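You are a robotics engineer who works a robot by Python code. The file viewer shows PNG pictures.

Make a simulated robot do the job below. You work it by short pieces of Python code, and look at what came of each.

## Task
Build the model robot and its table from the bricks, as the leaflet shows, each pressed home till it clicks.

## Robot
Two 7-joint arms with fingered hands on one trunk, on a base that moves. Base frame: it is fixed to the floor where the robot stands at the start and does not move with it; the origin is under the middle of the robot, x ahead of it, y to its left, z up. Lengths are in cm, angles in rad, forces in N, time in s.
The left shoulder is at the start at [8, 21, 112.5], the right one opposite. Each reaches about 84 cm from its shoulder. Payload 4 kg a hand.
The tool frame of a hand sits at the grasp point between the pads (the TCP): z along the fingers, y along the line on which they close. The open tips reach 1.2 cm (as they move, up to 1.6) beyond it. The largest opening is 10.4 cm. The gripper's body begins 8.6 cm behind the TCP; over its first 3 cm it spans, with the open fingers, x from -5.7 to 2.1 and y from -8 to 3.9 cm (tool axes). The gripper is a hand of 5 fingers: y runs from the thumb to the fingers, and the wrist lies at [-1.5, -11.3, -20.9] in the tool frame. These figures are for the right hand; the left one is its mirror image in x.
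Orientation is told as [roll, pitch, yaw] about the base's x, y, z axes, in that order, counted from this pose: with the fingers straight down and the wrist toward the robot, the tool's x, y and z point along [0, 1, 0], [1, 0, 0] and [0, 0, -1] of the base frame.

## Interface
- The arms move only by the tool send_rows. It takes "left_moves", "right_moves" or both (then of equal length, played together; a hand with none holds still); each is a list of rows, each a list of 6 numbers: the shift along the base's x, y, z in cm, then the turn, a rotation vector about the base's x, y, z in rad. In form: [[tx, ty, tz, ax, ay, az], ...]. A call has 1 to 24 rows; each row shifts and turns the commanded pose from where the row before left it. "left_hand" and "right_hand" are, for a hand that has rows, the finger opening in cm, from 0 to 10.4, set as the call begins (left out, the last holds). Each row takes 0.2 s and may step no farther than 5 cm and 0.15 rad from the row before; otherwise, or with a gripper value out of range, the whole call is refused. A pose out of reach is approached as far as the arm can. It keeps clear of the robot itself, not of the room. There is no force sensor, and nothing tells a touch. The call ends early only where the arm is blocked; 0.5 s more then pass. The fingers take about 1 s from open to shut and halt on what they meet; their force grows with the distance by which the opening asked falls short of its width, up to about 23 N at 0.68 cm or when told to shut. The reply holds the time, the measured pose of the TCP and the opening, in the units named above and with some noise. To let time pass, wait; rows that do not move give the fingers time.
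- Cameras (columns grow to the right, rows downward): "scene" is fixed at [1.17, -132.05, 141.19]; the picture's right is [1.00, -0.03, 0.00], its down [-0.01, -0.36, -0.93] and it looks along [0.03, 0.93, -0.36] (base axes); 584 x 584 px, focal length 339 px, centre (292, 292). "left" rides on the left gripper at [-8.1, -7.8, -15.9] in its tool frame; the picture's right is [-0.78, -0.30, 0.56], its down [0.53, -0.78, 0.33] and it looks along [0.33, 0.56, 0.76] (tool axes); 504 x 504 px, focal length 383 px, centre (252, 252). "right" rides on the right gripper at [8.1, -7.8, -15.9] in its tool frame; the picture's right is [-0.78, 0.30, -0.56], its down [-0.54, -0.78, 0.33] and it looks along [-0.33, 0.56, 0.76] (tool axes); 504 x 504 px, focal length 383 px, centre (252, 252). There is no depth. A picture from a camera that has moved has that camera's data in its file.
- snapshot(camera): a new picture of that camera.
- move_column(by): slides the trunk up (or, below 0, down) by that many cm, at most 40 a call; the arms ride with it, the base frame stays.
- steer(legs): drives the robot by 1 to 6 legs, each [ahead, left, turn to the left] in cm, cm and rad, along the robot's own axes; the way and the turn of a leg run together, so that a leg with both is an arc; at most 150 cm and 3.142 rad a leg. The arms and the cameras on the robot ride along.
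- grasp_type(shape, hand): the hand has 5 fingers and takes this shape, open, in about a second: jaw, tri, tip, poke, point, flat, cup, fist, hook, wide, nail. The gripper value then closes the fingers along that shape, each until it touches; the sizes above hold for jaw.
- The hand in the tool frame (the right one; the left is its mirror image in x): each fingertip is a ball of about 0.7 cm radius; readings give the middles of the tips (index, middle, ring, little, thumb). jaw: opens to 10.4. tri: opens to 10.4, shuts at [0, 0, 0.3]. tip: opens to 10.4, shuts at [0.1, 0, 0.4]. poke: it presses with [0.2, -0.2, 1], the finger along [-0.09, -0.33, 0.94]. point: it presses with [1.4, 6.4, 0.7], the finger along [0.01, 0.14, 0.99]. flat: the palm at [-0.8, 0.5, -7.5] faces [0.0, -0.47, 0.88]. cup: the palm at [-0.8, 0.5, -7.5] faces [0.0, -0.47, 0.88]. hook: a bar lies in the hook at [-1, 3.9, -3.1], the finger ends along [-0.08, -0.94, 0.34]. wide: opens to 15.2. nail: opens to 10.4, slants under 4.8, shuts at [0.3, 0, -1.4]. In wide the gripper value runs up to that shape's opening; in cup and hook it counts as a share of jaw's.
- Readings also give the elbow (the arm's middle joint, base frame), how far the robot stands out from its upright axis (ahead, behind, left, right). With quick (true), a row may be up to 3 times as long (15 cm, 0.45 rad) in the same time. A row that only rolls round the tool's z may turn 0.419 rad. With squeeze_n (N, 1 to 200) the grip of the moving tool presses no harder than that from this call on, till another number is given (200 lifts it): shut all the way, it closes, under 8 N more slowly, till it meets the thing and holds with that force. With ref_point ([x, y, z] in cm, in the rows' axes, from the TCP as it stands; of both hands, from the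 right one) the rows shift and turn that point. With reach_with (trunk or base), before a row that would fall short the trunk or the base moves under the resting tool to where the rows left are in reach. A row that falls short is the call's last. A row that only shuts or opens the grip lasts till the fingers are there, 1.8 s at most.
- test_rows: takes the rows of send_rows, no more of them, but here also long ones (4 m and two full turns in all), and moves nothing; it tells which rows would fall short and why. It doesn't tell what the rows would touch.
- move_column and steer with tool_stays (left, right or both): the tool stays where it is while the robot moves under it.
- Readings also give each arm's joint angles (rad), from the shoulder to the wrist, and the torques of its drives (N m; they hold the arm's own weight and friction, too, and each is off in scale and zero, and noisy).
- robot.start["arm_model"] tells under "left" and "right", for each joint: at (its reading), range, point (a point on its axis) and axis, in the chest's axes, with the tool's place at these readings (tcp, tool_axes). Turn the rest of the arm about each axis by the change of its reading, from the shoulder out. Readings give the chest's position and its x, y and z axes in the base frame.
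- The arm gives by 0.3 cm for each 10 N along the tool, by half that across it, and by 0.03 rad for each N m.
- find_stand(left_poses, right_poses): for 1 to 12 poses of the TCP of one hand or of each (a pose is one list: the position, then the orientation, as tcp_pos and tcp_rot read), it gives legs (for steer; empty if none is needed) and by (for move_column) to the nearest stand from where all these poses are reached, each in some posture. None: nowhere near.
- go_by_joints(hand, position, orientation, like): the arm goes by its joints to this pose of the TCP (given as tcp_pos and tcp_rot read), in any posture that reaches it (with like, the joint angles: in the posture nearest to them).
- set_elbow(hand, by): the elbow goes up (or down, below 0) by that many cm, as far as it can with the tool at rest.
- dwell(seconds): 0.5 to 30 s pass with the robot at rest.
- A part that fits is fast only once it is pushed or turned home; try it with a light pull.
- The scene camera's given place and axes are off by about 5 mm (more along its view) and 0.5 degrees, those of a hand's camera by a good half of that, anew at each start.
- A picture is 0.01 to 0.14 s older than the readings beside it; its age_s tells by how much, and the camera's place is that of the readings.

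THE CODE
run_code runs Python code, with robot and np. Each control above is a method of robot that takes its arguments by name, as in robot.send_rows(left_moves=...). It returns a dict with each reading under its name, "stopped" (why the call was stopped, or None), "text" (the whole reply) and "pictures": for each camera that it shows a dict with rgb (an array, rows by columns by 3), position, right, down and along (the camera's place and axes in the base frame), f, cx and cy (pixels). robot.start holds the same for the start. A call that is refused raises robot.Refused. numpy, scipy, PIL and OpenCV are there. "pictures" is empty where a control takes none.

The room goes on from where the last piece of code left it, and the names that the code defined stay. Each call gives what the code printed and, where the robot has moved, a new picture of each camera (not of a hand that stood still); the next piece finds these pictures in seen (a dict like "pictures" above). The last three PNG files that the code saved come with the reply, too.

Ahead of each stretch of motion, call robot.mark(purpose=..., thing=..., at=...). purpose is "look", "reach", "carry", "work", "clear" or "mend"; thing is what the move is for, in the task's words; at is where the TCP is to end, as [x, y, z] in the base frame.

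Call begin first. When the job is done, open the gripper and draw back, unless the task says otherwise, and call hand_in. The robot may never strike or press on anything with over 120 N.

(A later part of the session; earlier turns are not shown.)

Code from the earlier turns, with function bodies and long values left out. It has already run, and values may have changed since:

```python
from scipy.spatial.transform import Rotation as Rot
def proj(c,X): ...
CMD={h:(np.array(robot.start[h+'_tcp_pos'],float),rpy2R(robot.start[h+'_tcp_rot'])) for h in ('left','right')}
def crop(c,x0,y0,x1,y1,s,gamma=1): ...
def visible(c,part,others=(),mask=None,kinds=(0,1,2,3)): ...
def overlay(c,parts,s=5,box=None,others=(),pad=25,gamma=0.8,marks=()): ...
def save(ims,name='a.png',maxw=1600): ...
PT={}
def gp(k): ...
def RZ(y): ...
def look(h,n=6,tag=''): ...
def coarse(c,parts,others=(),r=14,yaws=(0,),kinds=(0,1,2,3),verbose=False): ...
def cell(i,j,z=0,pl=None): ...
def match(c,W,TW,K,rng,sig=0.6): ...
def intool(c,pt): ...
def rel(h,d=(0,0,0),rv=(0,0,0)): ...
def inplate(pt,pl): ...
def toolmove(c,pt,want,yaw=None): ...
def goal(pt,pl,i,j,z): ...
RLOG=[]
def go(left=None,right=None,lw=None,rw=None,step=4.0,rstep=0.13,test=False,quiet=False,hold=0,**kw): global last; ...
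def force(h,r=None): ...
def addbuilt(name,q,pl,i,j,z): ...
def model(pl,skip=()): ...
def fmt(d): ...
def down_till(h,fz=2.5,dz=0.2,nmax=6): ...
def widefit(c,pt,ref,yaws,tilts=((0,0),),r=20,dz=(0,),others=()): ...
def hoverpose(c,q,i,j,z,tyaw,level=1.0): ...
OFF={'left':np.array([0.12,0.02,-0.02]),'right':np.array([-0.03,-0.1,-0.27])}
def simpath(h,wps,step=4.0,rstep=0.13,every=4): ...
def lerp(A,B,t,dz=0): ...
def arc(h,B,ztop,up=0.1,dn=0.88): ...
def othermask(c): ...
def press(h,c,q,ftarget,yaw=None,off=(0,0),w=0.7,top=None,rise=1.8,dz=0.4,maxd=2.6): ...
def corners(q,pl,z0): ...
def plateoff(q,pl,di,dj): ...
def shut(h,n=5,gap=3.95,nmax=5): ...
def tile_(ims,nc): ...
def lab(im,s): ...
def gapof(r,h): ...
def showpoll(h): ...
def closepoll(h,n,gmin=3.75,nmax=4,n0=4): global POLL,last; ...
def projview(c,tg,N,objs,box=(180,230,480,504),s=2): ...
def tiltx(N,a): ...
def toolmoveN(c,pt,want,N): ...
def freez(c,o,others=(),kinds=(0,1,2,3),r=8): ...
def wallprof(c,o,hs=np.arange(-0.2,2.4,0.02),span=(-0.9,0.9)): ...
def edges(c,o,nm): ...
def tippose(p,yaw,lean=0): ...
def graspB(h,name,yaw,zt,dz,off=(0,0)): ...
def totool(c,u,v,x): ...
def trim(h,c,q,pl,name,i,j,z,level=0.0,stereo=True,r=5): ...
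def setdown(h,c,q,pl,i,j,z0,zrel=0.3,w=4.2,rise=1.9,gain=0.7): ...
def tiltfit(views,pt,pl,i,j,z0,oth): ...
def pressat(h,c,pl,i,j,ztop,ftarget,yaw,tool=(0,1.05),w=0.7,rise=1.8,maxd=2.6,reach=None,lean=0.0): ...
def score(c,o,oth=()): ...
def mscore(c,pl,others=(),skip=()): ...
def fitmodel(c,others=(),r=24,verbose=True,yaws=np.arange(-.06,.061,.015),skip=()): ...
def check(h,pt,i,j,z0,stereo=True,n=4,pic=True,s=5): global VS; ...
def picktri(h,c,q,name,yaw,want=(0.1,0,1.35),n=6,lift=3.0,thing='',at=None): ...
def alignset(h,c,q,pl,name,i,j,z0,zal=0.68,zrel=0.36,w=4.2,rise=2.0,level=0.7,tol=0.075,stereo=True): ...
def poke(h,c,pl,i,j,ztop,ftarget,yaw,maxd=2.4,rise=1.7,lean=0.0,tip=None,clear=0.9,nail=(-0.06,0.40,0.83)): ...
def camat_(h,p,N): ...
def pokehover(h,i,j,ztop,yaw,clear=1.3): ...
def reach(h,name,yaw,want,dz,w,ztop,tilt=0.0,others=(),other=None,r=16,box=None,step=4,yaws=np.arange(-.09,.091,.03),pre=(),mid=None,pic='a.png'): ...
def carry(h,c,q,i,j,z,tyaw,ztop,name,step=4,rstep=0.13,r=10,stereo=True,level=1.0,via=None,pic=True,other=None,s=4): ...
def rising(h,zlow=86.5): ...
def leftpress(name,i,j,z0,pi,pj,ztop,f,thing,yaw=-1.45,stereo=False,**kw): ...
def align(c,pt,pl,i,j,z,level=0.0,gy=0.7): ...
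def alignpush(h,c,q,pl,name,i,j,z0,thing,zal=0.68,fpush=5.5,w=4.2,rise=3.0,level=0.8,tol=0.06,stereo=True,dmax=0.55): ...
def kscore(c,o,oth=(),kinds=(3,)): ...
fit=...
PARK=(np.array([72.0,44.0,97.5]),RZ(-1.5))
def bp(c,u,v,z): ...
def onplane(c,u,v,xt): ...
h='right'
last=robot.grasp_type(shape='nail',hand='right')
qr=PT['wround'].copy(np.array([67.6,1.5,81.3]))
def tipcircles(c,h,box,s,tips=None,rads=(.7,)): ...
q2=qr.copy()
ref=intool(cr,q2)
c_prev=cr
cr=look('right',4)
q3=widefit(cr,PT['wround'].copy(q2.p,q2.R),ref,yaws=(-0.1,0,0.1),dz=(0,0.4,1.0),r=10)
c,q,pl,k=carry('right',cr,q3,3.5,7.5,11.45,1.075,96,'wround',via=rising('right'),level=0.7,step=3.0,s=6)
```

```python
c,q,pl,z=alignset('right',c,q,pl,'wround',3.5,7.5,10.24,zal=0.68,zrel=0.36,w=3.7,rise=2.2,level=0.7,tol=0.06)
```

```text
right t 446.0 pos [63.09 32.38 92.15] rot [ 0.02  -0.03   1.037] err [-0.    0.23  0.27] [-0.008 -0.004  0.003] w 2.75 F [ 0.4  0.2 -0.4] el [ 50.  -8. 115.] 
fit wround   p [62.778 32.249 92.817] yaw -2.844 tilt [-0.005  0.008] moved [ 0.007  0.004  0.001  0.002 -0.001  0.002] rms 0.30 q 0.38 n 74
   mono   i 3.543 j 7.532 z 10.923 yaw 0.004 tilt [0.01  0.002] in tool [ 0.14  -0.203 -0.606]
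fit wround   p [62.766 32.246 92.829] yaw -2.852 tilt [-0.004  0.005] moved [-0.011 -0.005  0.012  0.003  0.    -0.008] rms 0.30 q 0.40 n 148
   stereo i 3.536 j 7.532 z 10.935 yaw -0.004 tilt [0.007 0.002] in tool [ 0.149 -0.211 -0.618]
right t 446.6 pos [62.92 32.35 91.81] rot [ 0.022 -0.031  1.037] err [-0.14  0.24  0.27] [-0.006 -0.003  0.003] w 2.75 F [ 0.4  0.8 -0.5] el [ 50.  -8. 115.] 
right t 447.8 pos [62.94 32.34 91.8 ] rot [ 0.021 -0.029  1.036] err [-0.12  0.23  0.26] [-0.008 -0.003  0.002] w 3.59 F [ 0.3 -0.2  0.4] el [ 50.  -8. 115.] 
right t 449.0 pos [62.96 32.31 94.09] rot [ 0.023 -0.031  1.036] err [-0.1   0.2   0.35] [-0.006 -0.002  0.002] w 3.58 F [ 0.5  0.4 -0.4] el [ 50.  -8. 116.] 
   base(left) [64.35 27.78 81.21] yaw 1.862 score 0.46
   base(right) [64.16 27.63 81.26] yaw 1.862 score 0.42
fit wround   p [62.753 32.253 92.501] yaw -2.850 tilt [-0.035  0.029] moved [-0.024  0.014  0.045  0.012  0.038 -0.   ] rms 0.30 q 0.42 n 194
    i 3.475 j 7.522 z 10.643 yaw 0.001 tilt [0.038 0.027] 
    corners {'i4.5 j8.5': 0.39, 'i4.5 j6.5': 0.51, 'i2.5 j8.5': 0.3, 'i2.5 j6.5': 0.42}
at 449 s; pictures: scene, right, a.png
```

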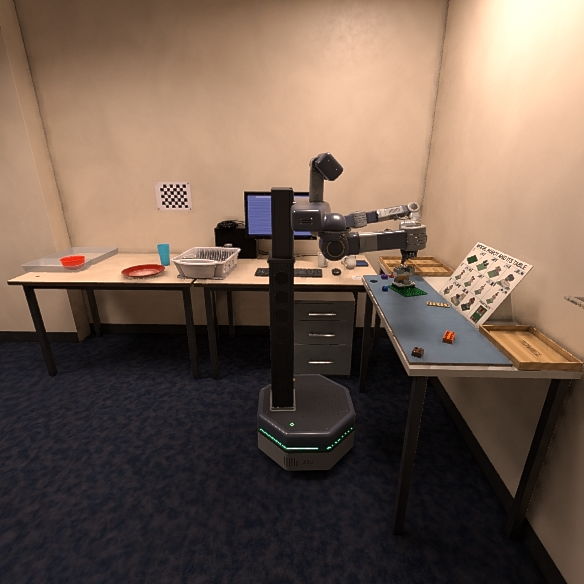

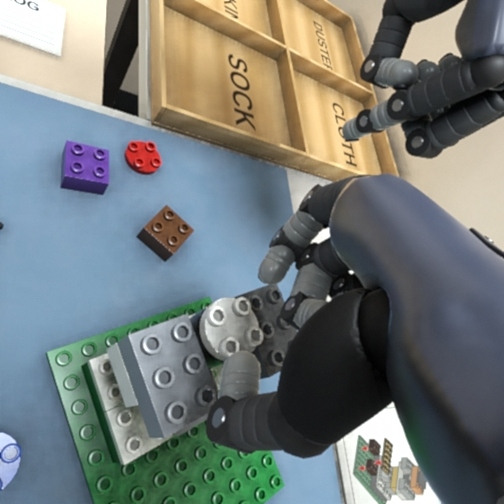

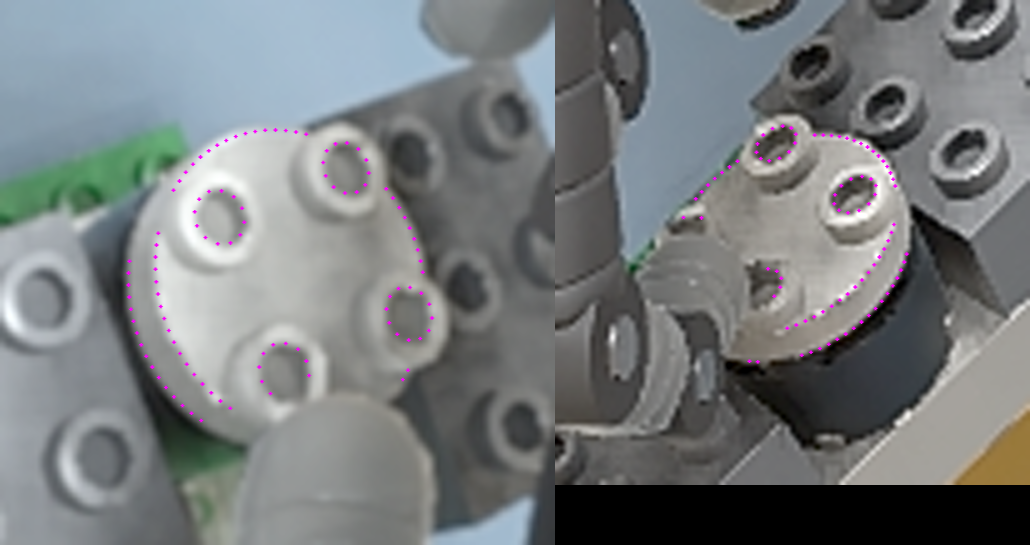

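```python
H=pokehover('left',3.5,7.5,10.88+0.4,-1.45)
o=PT['orange'];robot.mark(purpose='reach',thing='orange 2x4 brick',at=[float(v) for v in o.p+[0,0,1.35]])
Lc=CMD['left'];N_=RZ(-0.606);B=(o.p-N_@np.array([0.1,0,1.35])+[0,0,4.2]+OFF['right'],N_)
pre=[rel('right',(0.2,-1.5,1.0))];A=CMD['right'];CMD['right']=pre[0];wps=arc('right',B,95.2);CMD['right']=A
go(right=pre+wps,left=[Lc,Lc,(H[0]+[2,2.5,1.3],H[1]),H],hold=0)
c,q,pl,z=leftpress('wround',3.5,7.5,10.24,3.5,7.5,10.88+0.38,18,'white round plate')
```

```text
left t 454.0 pos [63.13 32.7  95.43] rot [-0.004  0.    -1.45 ] err [ 0.13  0.01 -0.16] [-0.     0.004  0.   ] w 0.01 F [0.2 0.3 1.2] el [ 38.  60. 110.] 
right t 454.0 pos [ 61.58 -24.59  86.74] rot [-0.002  0.    -0.606] err [0.07 0.15 0.16] [-0.002  0.001  0.   ] w 3.59 F [ 0.6 -0.4 -0.3] el [ 26. -36. 112.] 
   base(left) [64.3  27.76 81.23] yaw 1.861 score 0.47
   tip [-0.16, 0.03, 0.3]
    (0.55, 93.98, [0.5, -0.2, 7.4], [-0.21, -0.05, 0.29])
    (1.16, 93.77, [3.2, -1.3, 17.4], [-0.24, -0.21, 0.26])
    (1.35, 93.74, [4.2, -2.0, 17.2], [-0.24, -0.21, 0.26])
    (1.55, 93.73, [2.4, 0.2, 24.0], [-0.24, -0.21, 0.26])
left t 459.1 pos [62.75 32.82 95.64] rot [ 0.     0.    -1.457] err [-0.16  0.24  0.03] [-0.002  0.001 -0.004] w 0.01 F [ 0.5 -0.4 -0.4] el [ 38.  60. 110.] 
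   base(left) [64.28 27.76 81.16] yaw 1.859 score 0.47
fit wround   p [62.9   32.304 92.108] yaw -2.853 tilt [-0.053  0.022] moved [-0.006 -0.002 -0.039  0.013  0.021  0.   ] rms 0.33 q 0.40 n 86
    i 3.490 j 7.507 z 10.320 yaw 0.001 tilt [0.042 0.044] 
    corners {'i4.5 j8.5': 0.08, 'i4.5 j6.5': 0.22, 'i2.5 j8.5': -0.06, 'i2.5 j6.5': 0.08}
at 459 s; pictures: scene, right, left, a.png
```

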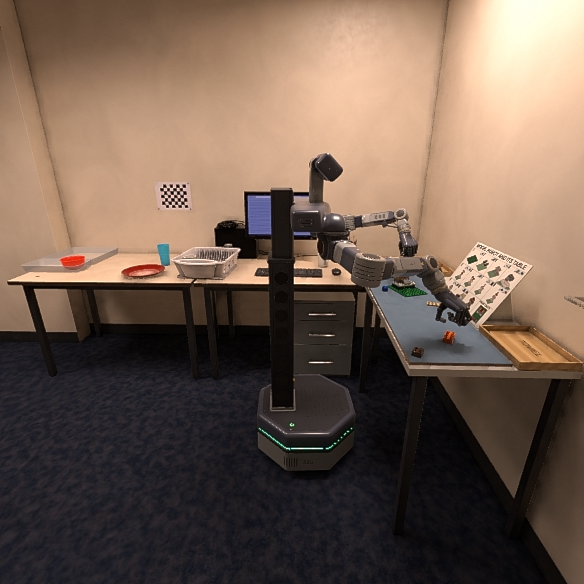

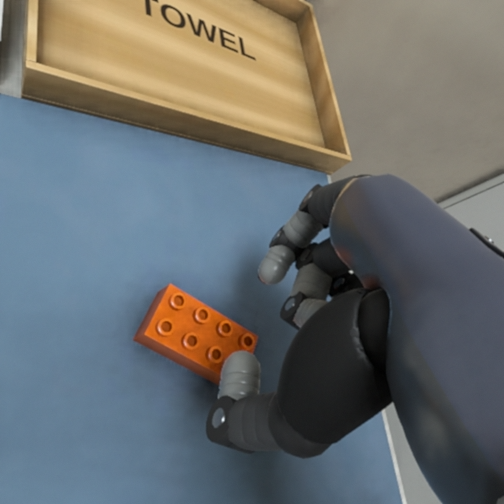

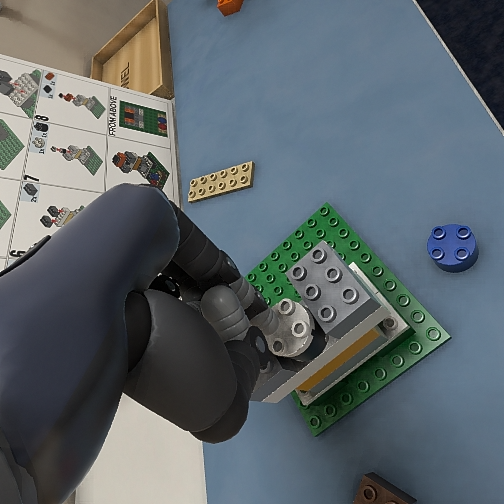

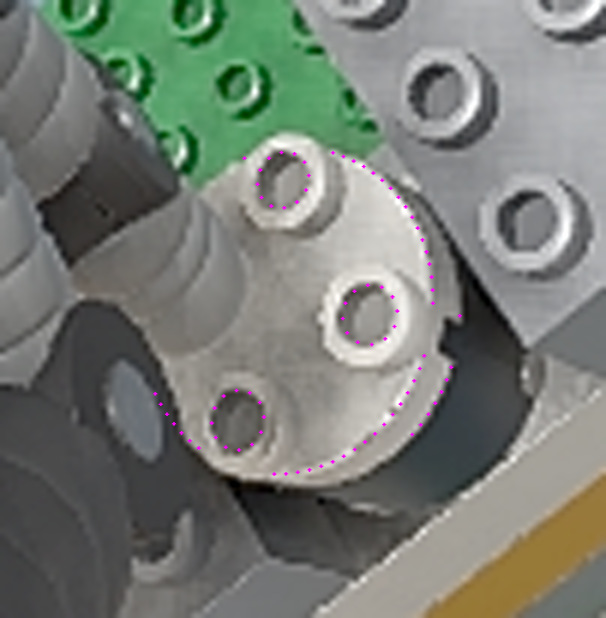

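```python
cl=look('left',10);g=goal(PT['wround'],PT['plate'],3.5,7.5,10.24);pl=fitmodel(cl,[g]);oth=model(pl)
ims=[]
for dz in (-0.05,0,0.1,0.2):
    o=goal(PT['wround'],pl,3.5,7.5,10.24+dz);print(dz,round(score(cl,o,oth),3))
    if dz in(0,): ims.append(overlay(cl,oth+[o],10,(250,285,345,375),gamma=.8))
save(ims+[crop(cl,250,285,345,375,10,.6)],'a.png',2000)
o=goal(PT['wround'],pl,3.5,7.5,10.24+.1);fit(cl,o,oth,dof='xyzw',prior={'x':.02,'y':.02},rngs=(2,1.5,1.2,1.2));print(fmt(inplate(o,pl)))
# stud holes only: where do they put the top?
X,T,K=visible(cl,g,oth);m,n,w=match(cl,g.p+X@g.R.T,T@g.R.T,K,2.0);e=((proj(cl,g.p+X@g.R.T)-m)*n).sum(1)
for zz in np.unique(X[:,2].round(2)): s__=(X[:,2].round(2)==zz)&(w>0.2);print(zz,s__.sum(),e[s__].round(1))
```

```text
base(left) [64.28 27.76 81.16] yaw 1.859 score 0.47
-0.05 0.311
0 0.272
0.1 0.233
0.2 0.192
fit wround   p [62.917 32.296 91.917] yaw -2.856 tilt [ 0.001 -0.006] moved [-0.002 -0.001 -0.21  -0.003] rms 0.37 q 0.37 n 78
i 3.499 j 7.499 z 10.130 yaw -0.003 tilt [0. 0.]
0.0 14 [ 0.3  0.4  0.3  0.2  0.3  0.3  0.2  0.2  0.   0.4 -0.6 -0.5  0.  -0.3]
0.64 42 [-1.3 -1.3 -1.2 -1.3 -1.3 -1.6 -1.4 -1.3 -1.6 -0.8 -0.6 -0.5 -0.9  2.   1.4  0.6  0.3  0.  -0.  -1.2  0.1 -0.2 -0.1 -0.1 -0.1  0.9  1.   0.1 -0.3
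 -0.6 -0.4 -0.6 -0.5  0.8 -0.7 -0.8 -0.7 -0.5 -0.9 -1.3 -1.3 -1.2]
1.08 36 [-1.2 -1.5 -1.3 -0.6 -0.2  0.1  0.7 -0.   0.1  0.2 -0.  -0.7 -1.2 -1.8 -1.4 -0.7 -0.3 -0.   0.4  0.6  0.4  0.2 -0.3 -1.  -1.2 -1.3 -1.5 -0.5 -0.
  0.5  0.2  0.6  0.7  0.1 -0.5 -1.3]
at 459 s; pictures: a.png
```

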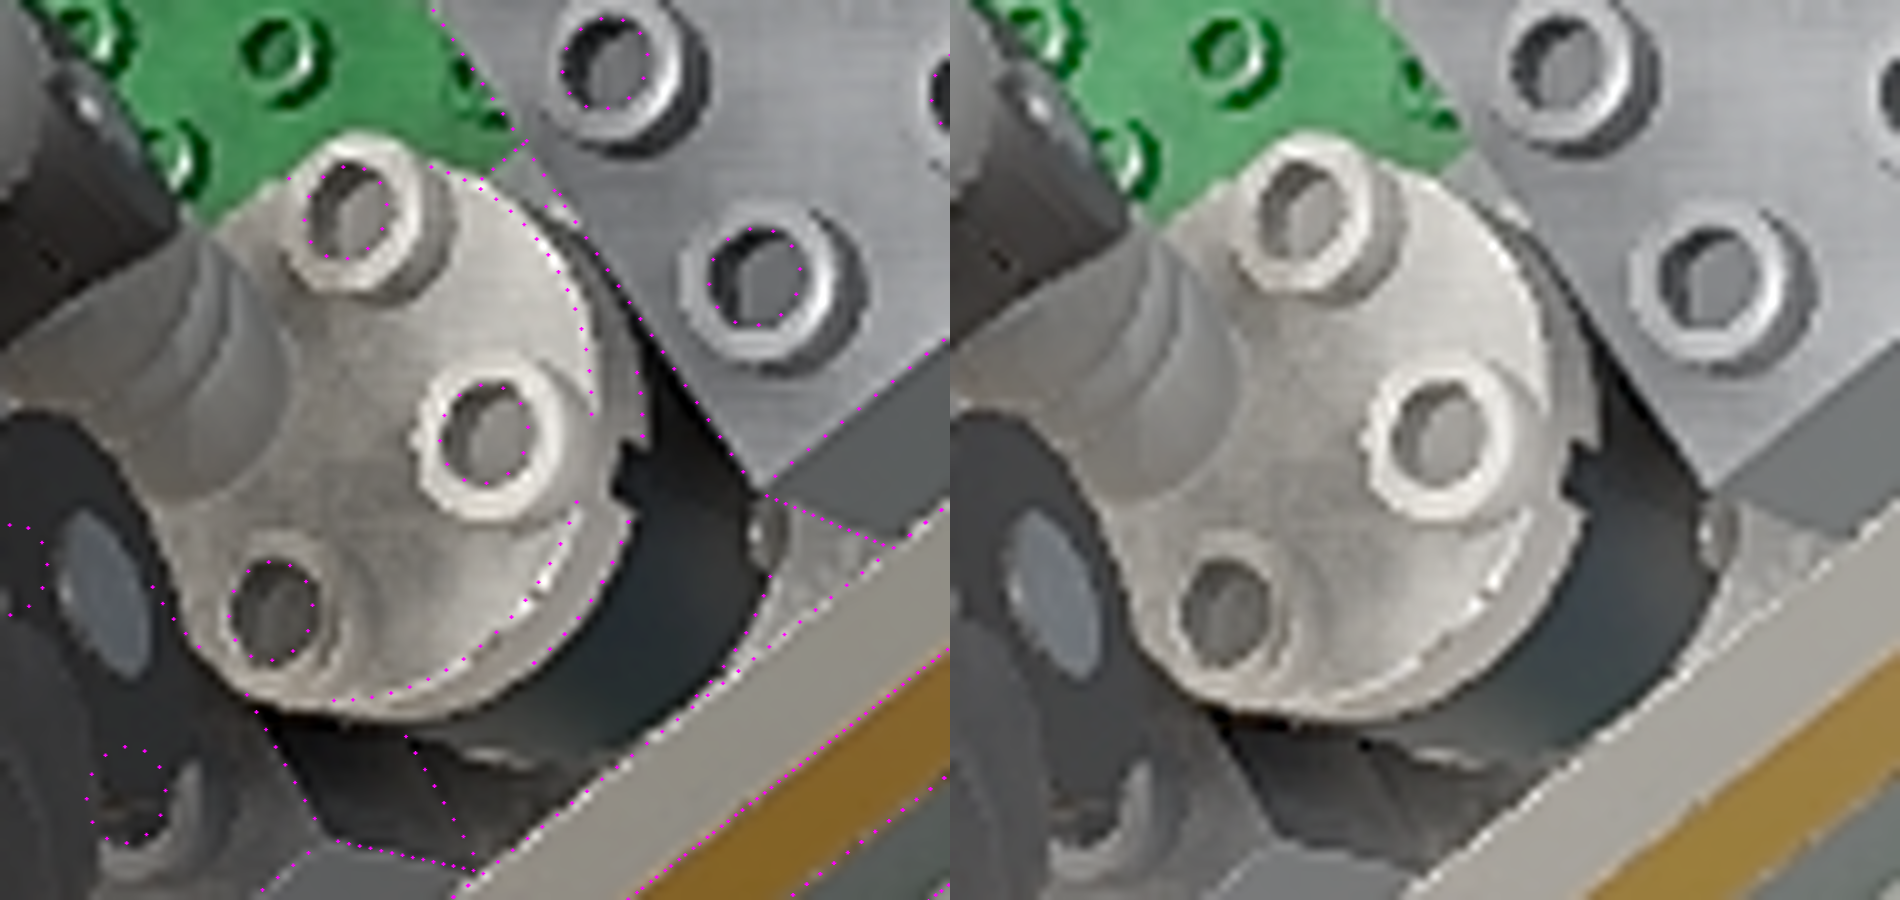

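```python
addbuilt('wround',g,pl,3.5,7.5,10.24)
cr=look('right',5);qr=PT['orange'].copy();coarse(cr,qr,(),16,np.arange(-.09,.091,.03));fit(cr,qr,(),dof='xyw',rngs=(3,2,1.5,1.2,1.2));print(intool(cr,qr)[0]);PT['orange']=qr.copy()
robot.mark(purpose='reach',thing='orange 2x4 brick',at=[float(v) for v in qr.p+[0,0,1.35]])
last=robot.grasp_type(shape='tri',hand='right');yw=qr.yaw-np.pi/2
W=toolmove(cr,qr,(0.1,0,1.35),yw)
go(right=[(W[0]+[0,0,2.6],W[1])],rw=4.1,step=0.35,hold=1,squeeze_n=200);print(np.array(last['right_fingertips'])[[0,1,4]].tolist())
cr=look('right',5);coarse(cr,qr,(),8,np.arange(-.03,.031,.03));fit(cr,qr,(),dof='xyw',rngs=(3,2,1.5,1.2,1.2));print(intool(cr,qr)[0]);PT['orange']=qr.copy()
save([overlay(cr,[qr],3,(100,200,340,460),gamma=.75)],'a.png',2000)
```

```text
fit orange   p [ 61.322 -24.329  81.301] yaw 0.967 tilt [0. 0.] moved [-0.006  0.006  0.002] rms 0.19 q 0.51 n 300
[ 0.214 -0.23   5.641]
right t 461.7 pos [ 61.32 -24.39  85.03] rot [ 0.     0.    -0.606] err [-0.05  0.13  0.14] [-0.001  0.002 -0.001] w 4.08 F [ 1.1 -0.2 -1.7] el [ 26. -36. 111.] 
[[0.82, 2.64, 0.41], [-0.9, 2.71, 0.4], [0.05, -2.77, 0.3]]
fit orange   p [ 61.528 -24.276  81.301] yaw 0.963 tilt [0. 0.] moved [-0.016 -0.025 -0.004] rms 0.19 q 0.52 n 285
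[0.152 0.067 3.923]
at 462 s; pictures: scene, right, a.png
```

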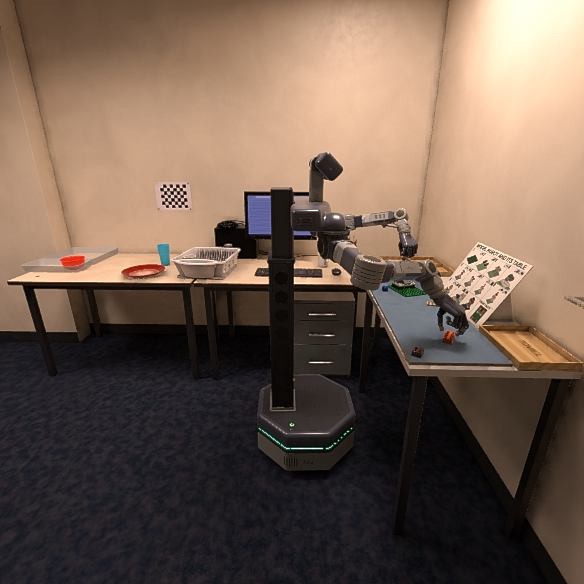

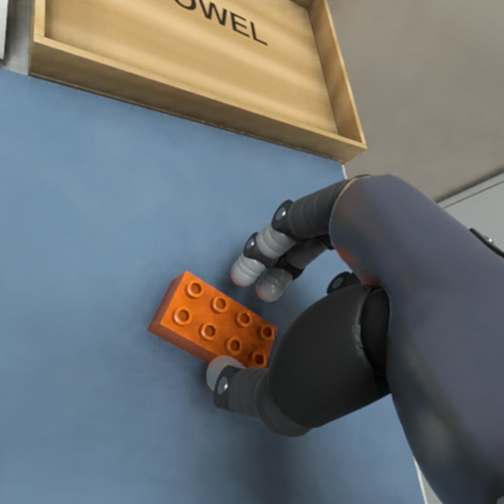

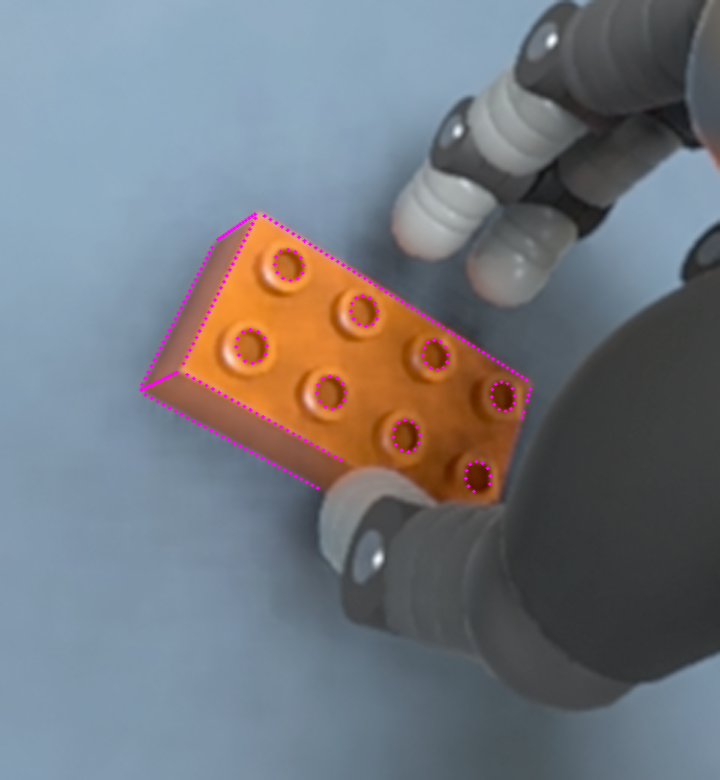

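```python
c,q=picktri('right',cr,qr,'orange',qr.yaw-np.pi/2,want=(0.1,0,1.35),n=6,lift=3.0,thing='orange 2x4 brick (head)',at=cell(3.5,7.5,10.88+1.4))
```

```text
right t 462.9 pos [ 61.37 -24.41  82.38] rot [-0.002  0.002 -0.606] err [-0.08  0.1   0.06] [-0.002  0.006 -0.001] w 4.17 F [-0.5  0.   0.7] el [ 26. -36. 110.] 
right t 464.0 pos [ 61.37 -24.42  82.42] rot [-0.002  0.    -0.606] err [-0.08  0.09  0.1 ] [-0.003  0.004 -0.001] w 3.11 F [-0.8  0.2  1.4] el [ 26. -36. 110.] 
   tips [[0.9, 2.09, 0.29], [-0.89, 1.91, 0.41], [0.02, -2.32, 0.35]]
right t 465.1 pos [ 61.23 -24.3   85.67] rot [ 0.     0.    -0.606] err [-0.22  0.21  0.35] [-0.001  0.003 -0.001] w 2.94 F [-0.7 -0.3  1.3] el [ 26. -36. 112.] 
   tips [[0.8, 1.93, 0.27], [-0.89, 1.91, 0.41], [0.02, -2.32, 0.35]]
  score 0.50 in tool [ 0.149 -0.166  1.413] yaw 0.933 tilt [-0.012  0.008] z 84.29
  score 0.24 in tool [-0.129 -0.028  4.137] yaw 0.920 tilt [ 0.058 -0.008] z 81.56
at 465 s; pictures: scene, right, b.png
```

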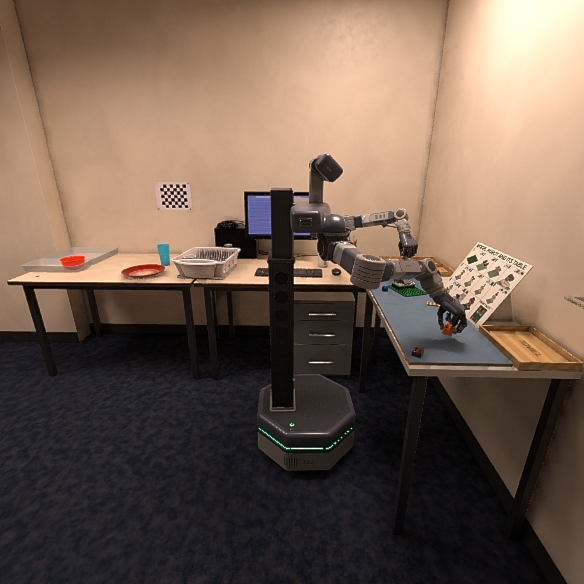

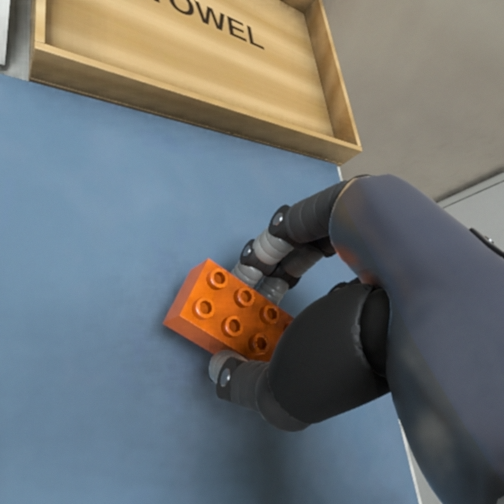

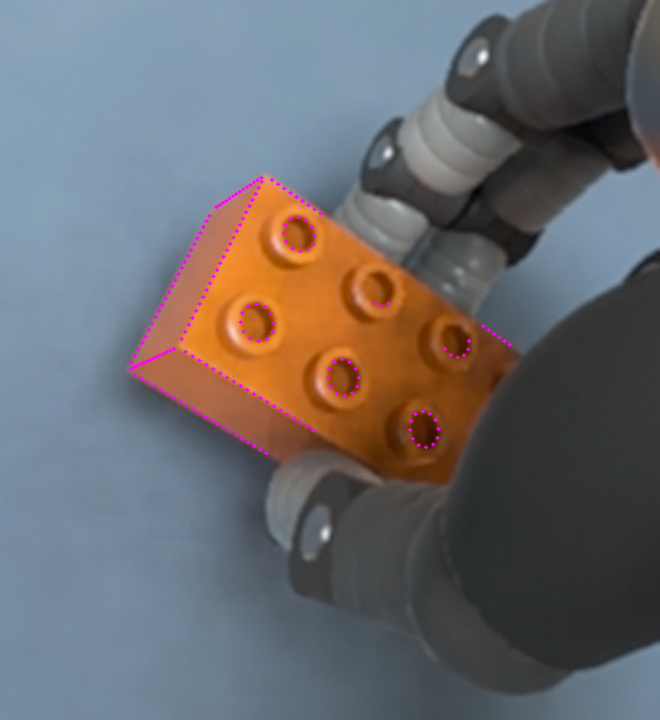

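```python
c,q,pl,k=carry('right',c,q,3.5,7.5,12.15,1.86,97,'orange',via=rising('right'),level=0.8,other=[CMD['left'],lerp(CMD['left'],PARK,0.5,0.7)]+[PARK]*4,s=4)
```

```text
left t 470.8 pos [72.   44.32 97.4 ] rot [ 0.001 -0.002 -1.502] err [ 0.    0.32 -0.1 ] [-0.002 -0.001 -0.002] w 0.01 F [ 0.1 -0.1 -0.1] el [ 43.  55. 113.] 
right t 470.8 pos [63.1  32.55 95.4 ] rot [-0.004  0.018  1.88 ] err [-0.02  0.27  0.28] [-0.005 -0.004 -0.009] w 0.02 F [ 0.2  0.3 -1.2] el [ 50.  -1. 112.] 
   tips [[0.75, 0.3, 0.36], [-0.81, 0.19, 0.31], [0.05, -0.48, 0.25]]
fit orange   p [63.58  32.294 94.038] yaw -2.910 tilt [ 0.    -0.003] moved [ 0.015 -0.047  0.002  0.003  0.001 -0.01 ] rms 0.34 q 0.12 n 133
   mono   i 3.979 j 7.484 z 12.272 yaw -0.059 tilt [-0.002  0.001] in tool [-0.453 -0.32   1.414]
fit orange   p [63.598 32.306 94.031] yaw -2.918 tilt [-0.006 -0.01 ] moved [ 0.007 -0.001 -0.006  0.007 -0.006 -0.008] rms 0.37 q 0.13 n 281
   stereo i 3.992 j 7.488 z 12.266 yaw -0.066 tilt [-0.006  0.009] in tool [-0.474 -0.314  1.421]
at 471 s; pictures: scene, right, left, a.png
```

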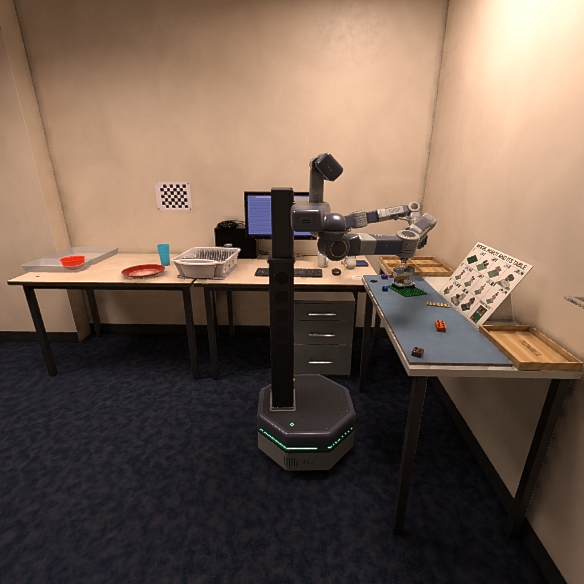

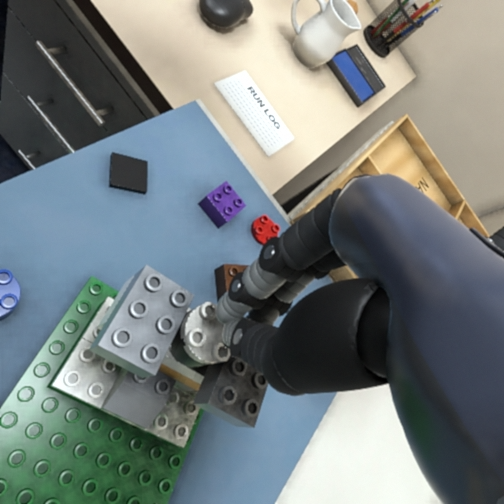

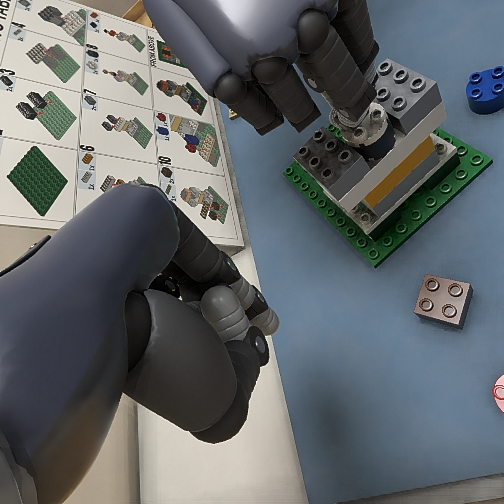

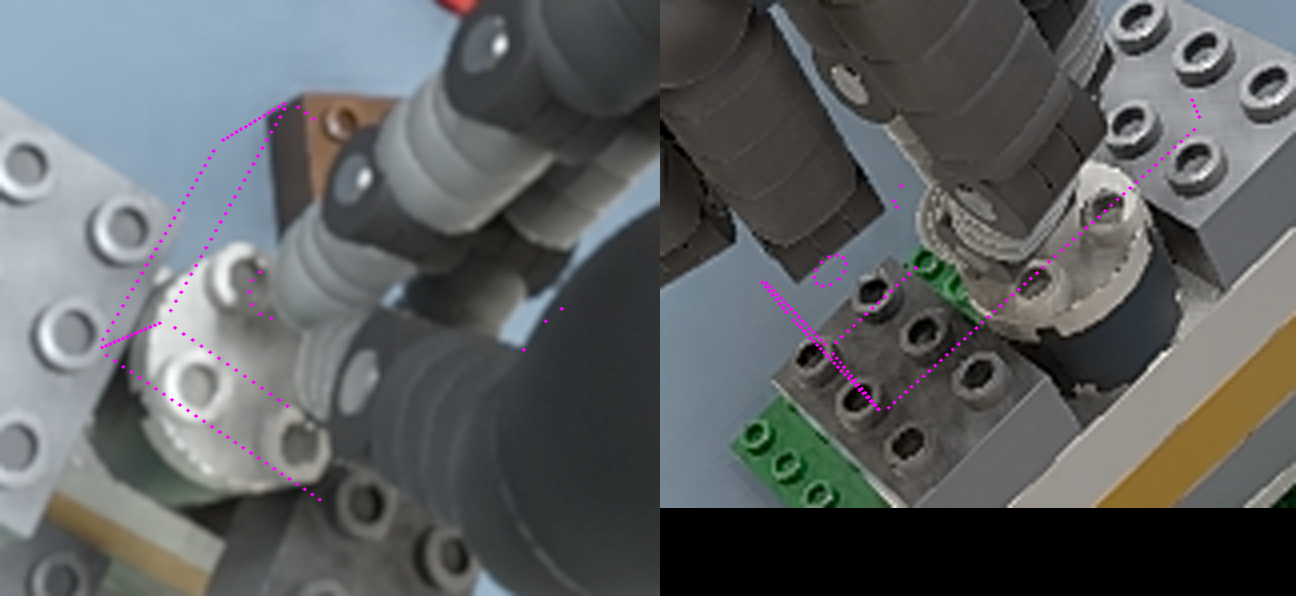

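```python
for r,kw in RLOG:
    for h_ in ('right','left'):
        if r.get(h_+'_shape')=='tri':
            t=np.array(r[h_+'_fingertips']);key=(h_,tuple(t[[0,1,4]].ravel()))
            if key!=globals().get('_k'+h_) or h_+'_hand' in kw:
                globals()['_k'+h_]=key
                print(r['t'],h_[0],'z %.2f'%r[h_+'_tcp_pos'][2],'w',r[h_+'_grip_width'],t[0],t[1],t[4],'Fz',force(h_,r)[2],kw)
```

```text
}
70.7 r z 84.34 w 1.7 [0.89 1.28 0.36] [-0.82  1.45  0.4 ] [ 0.07 -2.08  0.27] Fz 0.2 {}
72.9 r z 84.19 w 1.83 [0.92 1.47 0.39] [-0.89  1.56  0.42] [-0.03 -2.21  0.33] Fz 4.8 {}
87.7 r z 86.11 w 0.65 [0.79 1.03 0.42] [-0.91  1.02  0.42] [ 0.04 -1.09  0.26] Fz -0.8 {'right_hand': 0.7}
101.4 r z 89.49 w 0.65 [0.85 0.97 0.37] [-0.91  1.02  0.42] [ 0.04 -1.09  0.26] Fz -0.3 {}
240.3 r z 85.18 w 4.22 [0.9  2.89 0.42] [-0.92  2.83  0.45] [-0.02 -2.9   0.26] Fz -0.5 {'right_hand': 4.3}
241.7 r z 82.53 w 3.79 [0.84 2.59 0.35] [-0.93  2.65  0.42] [-0.07 -2.7   0.3 ] Fz -0.1 {'right_hand': 3.8}
242.8 r z 82.82 w 1.49 [1.04 1.57 0.5 ] [-0.9   1.7   0.56] [ 0.04 -2.27  0.37] Fz 5.1 {'right_hand': 0.0, 'squeeze_n': 6}
244.1 r z 85.52 w 1.56 [0.9  1.44 0.5 ] [-0.78  1.7   0.46] [-0.16 -2.    0.37] Fz -0.4 {}
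248.7 r z 87.19 w 1.45 [1.01 1.43 0.53] [-0.91  1.77  0.42] [ 0.07 -2.03  0.43] Fz 0.1 {}
249.9 r z 86.22 w 1.46 [1.01 1.43 0.53] [-0.91  1.64  0.39] [ 0.07 -2.03  0.43] Fz 0.1 {}
251.4 r z 86.19 w 4.28 [0.9  2.78 0.34] [-0.8   2.77  0.29] [ 0.   -2.95  0.38] Fz -0.6 {'right_hand': 4.2}
252.2 r z 88.40 w 4.25 [0.9  2.78 0.34] [-0.8   2.77  0.29] [-0.01 -2.87  0.28] Fz -0.1 {}
253.3 r z 88.88 w 0.98 [0.8  1.03 0.46] [-0.85  1.06  0.39] [-0.01 -1.24  0.17] Fz -0.7 {'right_hand': 0.7}
254.2 r z 88.28 w 0.72 [0.83 0.75 0.34] [-0.92  0.9   0.31] [ 0.05 -0.71  0.14] Fz 7.6 {}
254.9 r z 87.97 w 0.65 [0.77 1.04 0.33] [-0.87  1.12  0.26] [ 0.04 -1.22  0.41] Fz 14.7 {}
255.6 r z 88.00 w 0.73 [0.87 1.01 0.41] [-0.85  1.14  0.42] [ 0.09 -1.14  0.24] Fz 18.8 {}
256.3 r z 87.92 w 0.64 [1.03 1.09 0.38] [-0.81  0.98  0.5 ] [ 0.03 -1.14  0.36] Fz 20.8 {}
257.2 r z 89.47 w 0.71 [0.74 1.06 0.42] [-0.95  1.13  0.55] [ 0.03 -1.14  0.36] Fz -0.3 {}
258.1 r z 89.10 w 0.67 [0.84 1.   0.47] [-0.96  0.98  0.44] [ 0.03 -1.14  0.36] Fz -1.0 {}
259.2 r z 88.16 w 0.68 [0.78 0.84 0.31] [-0.9   0.92  0.35] [ 0.03 -1.14  0.36] Fz 10.2 {}
259.9 r z 87.86 w 0.66 [0.81 0.69 0.33] [-0.87  0.88  0.25] [ 0.03 -1.14  0.36] Fz 15.7 {}
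260.6 r z 87.77 w 0.69 [0.81 0.69 0.33] [-0.94  0.86  0.34] [ 0.03 -1.14  0.36] Fz 20.6 {}
261.5 r z 89.76 w 0.65 [0.9  1.3  0.51] [-0.92  1.25  0.49] [ 0.03 -1.14  0.36] Fz 0.4 {}
292.3 r z 85.22 w 4.03 [0.93 2.72 0.46] [-0.86  2.8   0.43] [ 0.   -2.74  0.25] Fz 1.7 {'right_hand': 4.1}
294.6 r z 82.56 w 2.54 [0.87 1.91 0.42] [-0.82  1.96  0.4 ] [-0.03 -2.36  0.37] Fz 0.2 {'right_hand': 0.0, 'squeeze_n': 6}
295.7 r z 85.70 w 2.37 [1.06 1.81 0.45] [-0.91  1.91  0.31] [-0.03 -2.36  0.37] Fz -0.9 {}
300.2 r z 89.03 w 2.43 [0.88 1.77 0.5 ] [-0.91  1.91  0.31] [-0.03 -2.36  0.37] Fz -0.2 {}
301.1 r z 88.29 w 2.42 [0.88 1.77 0.5 ] [-0.96  1.97  0.44] [-0.03 -2.36  0.37] Fz -0.1 {}
301.6 r z 88.30 w 2.42 [0.88 1.77 0.5 ] [-0.96  1.97  0.44] [-0.09 -2.34  0.21] Fz 0.1 {}
302.1 r z 87.96 w 2.43 [0.88 1.77 0.5 ] [-0.87  1.86  0.43] [-0.09 -2.34  0.21] Fz 1.8 {}
303.6 r z 87.88 w 4.2 [0.87 2.75 0.38] [-0.96  2.92  0.43] [ 0.03 -3.02  0.26] Fz -0.7 {'right_hand': 4.2}
304.6 r z 90.28 w 4.14 [0.87 2.75 0.38] [-0.96  2.92  0.43] [-0.01 -2.95  0.3 ] Fz -0.6 {}
305.9 r z 90.88 w 0.77 [0.84 1.01 0.27] [-0.92  1.05  0.43] [-0.06 -1.18  0.38] Fz -0.2 {'right_hand': 0.7}
307.0 r z 90.05 w 0.77 [0.84 1.01 0.27] [-0.97  0.83  0.32] [-0.06 -1.18  0.38] Fz 6.6 {}
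307.7 r z 89.80 w 0.57 [0.8  0.82 0.41] [-0.98  0.71  0.23] [-0.06 -1.18  0.38] Fz 15.1 {}
308.4 r z 89.73 w 0.78 [0.79 0.89 0.26] [-0.93  0.87  0.26] [-0.06 -1.18  0.38] Fz 21.6 {}
309.1 r z 89.77 w 0.7 [0.91 1.02 0.43] [-0.89  0.9   0.19] [-0.06 -1.18  0.38] Fz 24.5 {}
310.2 r z 91.68 w 0.65 [0.91 1.02 0.43] [-0.77  1.7   0.8 ] [-0.06 -1.18  0.38] Fz -1.0 {}
326.0 r z 85.40 w 4.1 [0.88 2.72 0.4 ] [-0.92  2.8   0.4 ] [ 0.04 -2.82  0.25] Fz -0.4 {'right_hand': 4.1}
327.9 r z 82.40 w 2.82 [0.86 1.89 0.35] [-0.86  1.98  0.36] [ 0.03 -2.45  0.33] Fz 1.4 {'right_hand': 0.0, 'squeeze_n': 6}
329.0 r z 85.44 w 2.61 [0.86 1.89 0.35] [-0.86  1.98  0.36] [-0.01 -2.35  0.29] Fz 0.1 {}
335.0 r z 90.07 w 2.52 [0.87 1.77 0.39] [-0.94  1.94  0.35] [ 0.12 -2.37  0.38] Fz -0.6 {}
337.1 r z 89.67 w 4.25 [0.91 2.8  0.47] [-0.81  2.82  0.37] [ 0.   -2.9   0.22] Fz -0.9 {'right_hand': 4.2}
342.3 r z 85.38 w 5.54 [0.87 3.45 0.37] [-0.73  3.61  0.48] [-0.05 -3.69  0.3 ] Fz 1.2 {'right_hand': 5.7}
350.2 r z 82.53 w 4.32 [0.91 2.83 0.39] [-0.82  2.93  0.44] [-0.04 -3.    0.31] Fz 0.3 {'right_hand': 0.0, 'squeeze_n': 6}
351.3 r z 85.71 w 4.25 [0.86 2.74 0.37] [-0.82  2.93  0.44] [-0.04 -3.    0.31] Fz 1.6 {}
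355.2 r z 92.97 w 4.36 [0.86 2.74 0.37] [-0.89  2.8   0.38] [ 0.09 -3.01  0.27] Fz -0.1 {}
356.1 r z 92.32 w 4.35 [0.86 2.74 0.37] [-0.83  2.9   0.42] [-0.01 -3.03  0.32] Fz -0.3 {}
356.9 r z 91.86 w 4.38 [0.86 2.74 0.37] [-0.85  2.74  0.29] [-0.01 -3.03  0.32] Fz 5.6 {}
357.3 r z 91.50 w 4.33 [0.77 2.76 0.36] [-0.85  2.74  0.29] [-0.01 -3.03  0.32] Fz 6.7 {}
357.7 r z 91.44 w 4.33 [0.77 2.76 0.36] [-0.85  2.74  0.29] [-0.11 -3.04  0.33] Fz 6.9 {}
359.6 r z 91.07 w 5.41 [0.82 3.43 0.41] [-0.86  3.37  0.23] [ 0.01 -3.59  0.33] Fz -0.1 {'right_hand': 5.8}
360.5 r z 94.41 w 5.88 [0.76 3.59 0.29] [-0.95  3.6   0.34] [-0.02 -3.71  0.35] Fz -0.6 {}
365.4 r z 85.21 w 5.83 [0.76 3.48 0.46] [-0.95  3.6   0.34] [-0.02 -3.71  0.35] Fz 1.1 {'right_hand': 5.7}
372.6 r z 82.47 w 4.3 [0.89 2.84 0.42] [-0.84  2.8   0.44] [-0.02 -3.08  0.37] Fz -0.8 {'right_hand': 0.0, 'squeeze_n': 6}
378.4 r z 92.61 w 4.16 [0.76 2.85 0.37] [-0.85  2.72  0.34] [ 0.11 -3.1   0.24] Fz 0.0 {}
379.3 r z 92.22 w 4.14 [0.76 2.85 0.37] [-0.85  2.72  0.34] [ 0.02 -3.03  0.28] Fz 0.3 {}
380.2 r z 91.49 w 4.13 [0.8  2.71 0.4 ] [-0.85  2.72  0.34] [ 0.02 -3.03  0.28] Fz 6.7 {}
381.0 r z 91.38 w 5.13 [0.82 3.21 0.39] [-0.78  3.2   0.32] [ 0.06 -3.63  0.3 ] Fz 0.5 {'right_hand': 5.8}
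382.1 r z 94.68 w 5.91 [0.92 3.57 0.35] [-0.83  3.59  0.35] [-0.02 -3.67  0.36] Fz 0.0 {}
386.5 r z 85.18 w 4.05 [0.77 2.73 0.41] [-0.85  2.83  0.44] [-0.03 -2.91  0.35] Fz 0.9 {'right_hand': 4.1}
393.4 r z 82.55 w 2.58 [0.9  1.8  0.34] [-0.87  2.1   0.29] [-0.03 -2.07  0.33] Fz 0.7 {'right_hand': 0.0, 'squeeze_n': 6}
394.4 r z 85.62 w 2.63 [0.9  1.8  0.34] [-0.86  2.04  0.22] [-0.03 -2.07  0.33] Fz 0.9 {}
398.8 r z 94.33 w 2.64 [0.9  1.8  0.34] [-0.86  2.04  0.22] [ 0.09 -2.03  0.32] Fz -0.9 {}
401.6 r z 92.20 w 2.65 [0.9  1.8  0.34] [-0.86  2.04  0.22] [-0.03 -2.11  0.31] Fz -0.2 {}
403.1 r z 91.88 w 3.59 [0.9  2.39 0.41] [-0.81  2.58  0.3 ] [-0.04 -2.77  0.31] Fz -0.1 {'right_hand': 3.9}
404.2 r z 94.61 w 3.6 [0.83 2.64 0.42] [-0.74  2.53  0.42] [ 0.06 -2.76  0.41] Fz -0.7 {}
409.8 r z 85.84 w 3.6 [0.83 2.64 0.42] [-0.74  2.53  0.42] [ 0.06 -2.76  0.41] Fz -0.5 {'right_hand': 3.9}
415.3 r z 82.52 w 3.31 [0.83 2.48 0.35] [-0.83  2.41  0.43] [-0.04 -2.63  0.43] Fz -1.3 {'right_hand': 3.5}
416.5 r z 82.57 w 2.42 [0.88 1.85 0.38] [-0.75  1.93  0.48] [ 0.02 -2.1   0.29] Fz 0.9 {'right_hand': 0.0, 'squeeze_n': 3}
417.6 r z 84.15 w 1.28 [0.89 1.25 0.5 ] [-0.84  1.5   0.42] [-0.05 -1.39  0.33] Fz -0.3 {}
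419.8 r z 84.09 w 3.37 [0.92 2.49 0.39] [-0.83  2.51  0.36] [ 0.03 -2.54  0.35] Fz -0.1 {'right_hand': 3.6}
421.7 r z 82.48 w 2.38 [0.85 1.79 0.33] [-0.79  1.76  0.43] [-0.02 -2.2   0.25] Fz 3.3 {'right_hand': 0.0, 'squeeze_n': 2}
422.6 r z 83.16 w 2.33 [0.85 1.79 0.33] [-0.79  1.76  0.43] [ 0.   -2.04  0.35] Fz -1.4 {}
429.3 r z 95.12 w 0.0 [0.88 0.19 0.28] [-0.76  0.29  0.41] [ 0.01 -0.71  0.15] Fz -0.1 {}
431.8 r z 85.57 w 4.01 [0.9  2.75 0.46] [-0.88  2.78  0.42] [ 0.   -2.87  0.29] Fz -0.6 {'right_hand': 4.2}
461.7 r z 85.03 w 4.08 [0.82 2.64 0.41] [-0.9   2.71  0.4 ] [ 0.05 -2.77  0.3 ] Fz -1.6 {'right_hand': 4.1, 'squeeze_n': 200}
462.9 r z 82.38 w 4.17 [0.82 2.64 0.41] [-0.89  2.82  0.46] [-0.02 -2.76  0.27] Fz 0.7 {}
464.0 r z 82.42 w 3.11 [0.9  2.09 0.29] [-0.89  1.91  0.41] [ 0.02 -2.32  0.35] Fz 1.4 {'right_hand': 0.0, 'squeeze_n': 6}
465.1 r z 85.67 w 2.94 [0.8  1.93 0.27] [-0.89  1.91  0.41] [ 0.02 -2.32  0.35] Fz 1.3 {}
470.8 r z 95.40 w 0.02 [0.75 0.3  0.36] [-0.81  0.19  0.31] [ 0.05 -0.48  0.25] Fz -1.2 {}
at 471 s; pictures: none, as the robot has not moved
```

```python
for r,kw in RLOG:
    if r['t']>72: break
    for h_ in ('right','left'):
        t=np.array(r[h_+'_fingertips']);key=(h_,tuple(t[[0,1,4]].ravel()),r[h_+'_grip_width']//0.1)
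        if key!=globals().get('_k'+h_) or h_+'_hand' in kw:
            globals()['_k'+h_]=key
            print(r['t'],h_[0],r[h_+'_shape'],'z %.2f'%r[h_+'_tcp_pos'][2],'w',r[h_+'_grip_width'],t[0],t[1],t[4],'Fz',force(h_,r)[2],kw)
ss=[robot.snapshot(camera='scene')['pictures']['scene'] for _ in range(10)];sc=dict(ss[0]);sc['rgb']=np.mean([x['rgb'] for x in ss],0).astype(np.uint8)
save([crop(sc,400,295,470,365,12)],'a.png',2000);print(bp(sc,440.5,324,83.2))
```

```text
27.6 r tri z 88.75 w 4.83 [0.9  3.21 0.32] [-0.84  3.08  0.43] [ 0.03 -3.3   0.36] Fz 1.0 {'squeeze_n': 2.5}
27.6 l tri z 84.31 w 1.49 [-0.97  1.41  0.51] [0.87 1.61 0.52] [ 0.08 -2.16  0.47] Fz 8.3 {'squeeze_n': 2.5}
28.7 l tri z 84.00 w 3.9 [-0.77  2.61  0.41] [0.74 2.64 0.44] [ 0.03 -2.7   0.39] Fz 0.6 {'left_hand': 3.8, 'squeeze_n': 8}
31.7 l tri z 86.42 w 0.75 [-0.85  1.11  0.34] [0.85 1.02 0.45] [-0.01 -0.98  0.18] Fz 0.6 {'left_hand': 0.6}
32.4 l tri z 85.50 w 0.67 [-0.85  1.11  0.34] [0.85 1.02 0.45] [ 0.01 -1.06  0.31] Fz 6.2 {}
33.1 l tri z 85.33 w 0.68 [-0.94  0.99  0.39] [0.99 0.97 0.25] [ 0.04 -1.19  0.32] Fz 11.6 {}
33.7 l tri z 85.03 w 0.69 [-0.92  1.05  0.38] [0.85 1.08 0.42] [-0.03 -1.06  0.3 ] Fz 10.6 {}
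34.4 l tri z 84.90 w 0.72 [-0.92  1.05  0.38] [0.85 1.08 0.42] [-0.03 -1.06  0.3 ] Fz 15.3 {}
35.0 l tri z 84.77 w 0.79 [-0.92  1.05  0.38] [0.81 1.06 0.27] [-0.03 -1.06  0.3 ] Fz 17.6 {}
36.0 l tri z 89.82 w 6.01 [-0.88  3.74  0.38] [0.88 3.8  0.41] [ 0.01 -3.78  0.33] Fz -0.9 {'left_hand': 6.0}
40.0 r tri z 82.95 w 4.43 [0.88 2.9  0.36] [-0.94  2.91  0.32] [ 0.11 -2.92  0.28] Fz -0.2 {'left_hand': 10.4, 'right_hand': 4.4}
40.0 l tri z 89.41 w 9.71 [-0.89  5.7   0.4 ] [0.85 5.89 0.35] [ 0.03 -5.87  0.1 ] Fz 0.6 {'left_hand': 10.4, 'right_hand': 4.4}
42.1 r tri z 83.19 w 2.92 [0.8  2.01 0.38] [-0.9   2.12  0.38] [ 0.11 -1.98  0.2 ] Fz 5.8 {'right_hand': 2.8, 'squeeze_n': 8}
46.7 r tri z 84.57 w 2.58 [0.93 2.11 0.34] [-0.9   2.12  0.38] [ 0.04 -2.17  0.33] Fz 0.2 {}
49.5 r tri z 82.46 w 3.6 [0.92 2.56 0.47] [-0.94  2.68  0.47] [-0.06 -2.79  0.27] Fz -0.1 {'right_hand': 4.0}
51.2 r tri z 82.72 w 3.0 [0.85 2.11 0.39] [-0.88  2.28  0.32] [ 0.04 -2.11  0.27] Fz 3.9 {'right_hand': 3.15}
54.1 r tri z 82.71 w 2.87 [0.98 1.92 0.39] [-0.88  2.06  0.23] [ 0.02 -2.02  0.22] Fz 3.8 {'right_hand': 2.65}
55.7 r tri z 84.17 w 2.46 [0.86 2.04 0.44] [-0.85  1.97  0.42] [ 0.02 -2.02  0.31] Fz -0.4 {}
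59.0 r tri z 82.73 w 4.14 [0.9  2.87 0.41] [-0.81  2.74  0.39] [ 0.03 -2.9   0.35] Fz -0.1 {'right_hand': 4.2, 'squeeze_n': 6}
60.1 r tri z 83.08 w 1.6 [0.98 1.53 0.51] [-0.78  1.8   0.53] [ 0.   -2.23  0.5 ] Fz 6.4 {'right_hand': 0.0, 'squeeze_n': 6}
61.4 r tri z 84.43 w 1.75 [0.93 1.4  0.41] [-0.88  1.62  0.4 ] [ 0.08 -2.11  0.37] Fz 0.0 {}
67.0 r tri z 85.06 w 1.75 [0.93 1.4  0.41] [-0.88  1.62  0.4 ] [-0.12 -2.09  0.23] Fz -0.7 {}
70.7 r tri z 84.34 w 1.7 [0.89 1.28 0.36] [-0.82  1.45  0.4 ] [ 0.07 -2.08  0.27] Fz 0.2 {}
[ 61.811 -16.04   83.2  ]
at 471 s; pictures: a.png
```

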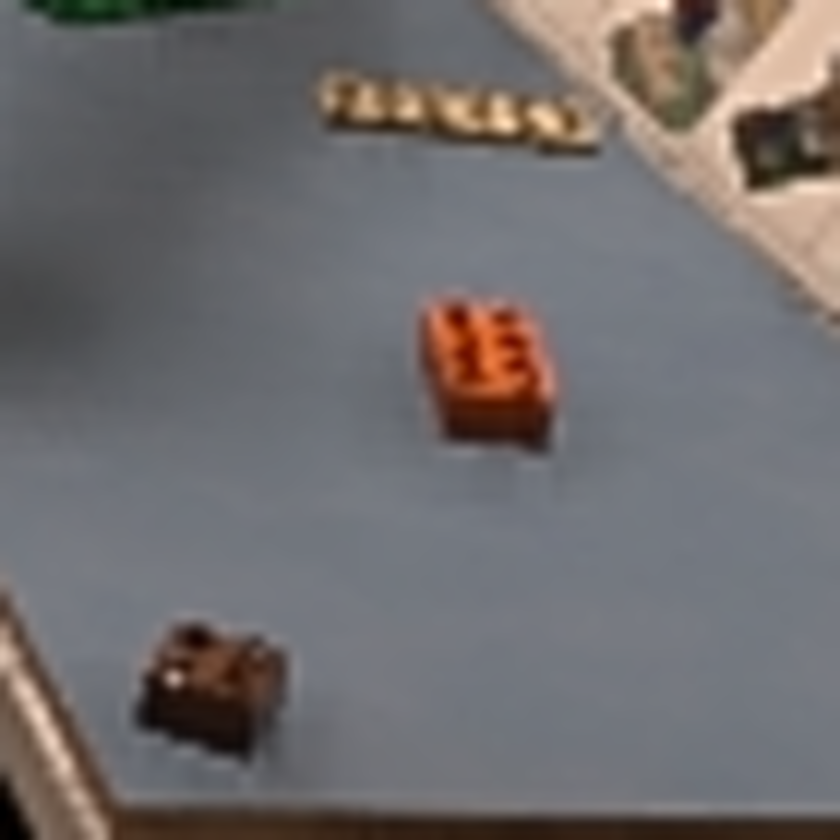

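```python
PT['orange'].p=np.array([62.3,-15.3,81.3]);PT['orange'].R=Rot.from_euler('z',1.4).as_matrix()
robot.mark(purpose='mend',thing='orange 2x4 brick',at=[62.3,-15.3,82.7])
cr,qr=reach('right','orange',-0.17,(0.1,0,1.45),3.4,4.1,96,r=45,yaws=np.arange(-.4,.41,.04))
```

```text
right t 476.0 pos [ 62.32 -15.28  85.91] rot [-0.002  0.005 -0.172] err [-0.09  0.42  0.03] [-0.001  0.005 -0.002] w 4.09 F [-1.3 -0.4  1.8] el [ 29. -35. 112.] 
fit orange   p [ 62.31  -15.388  81.3  ] yaw 1.269 tilt [0. 0.] moved [-0.009 -0.029 -0.011] rms 0.19 q 0.53 n 293
   in tool [0.078 0.025 4.773]
at 476 s; pictures: scene, right, a.png
```

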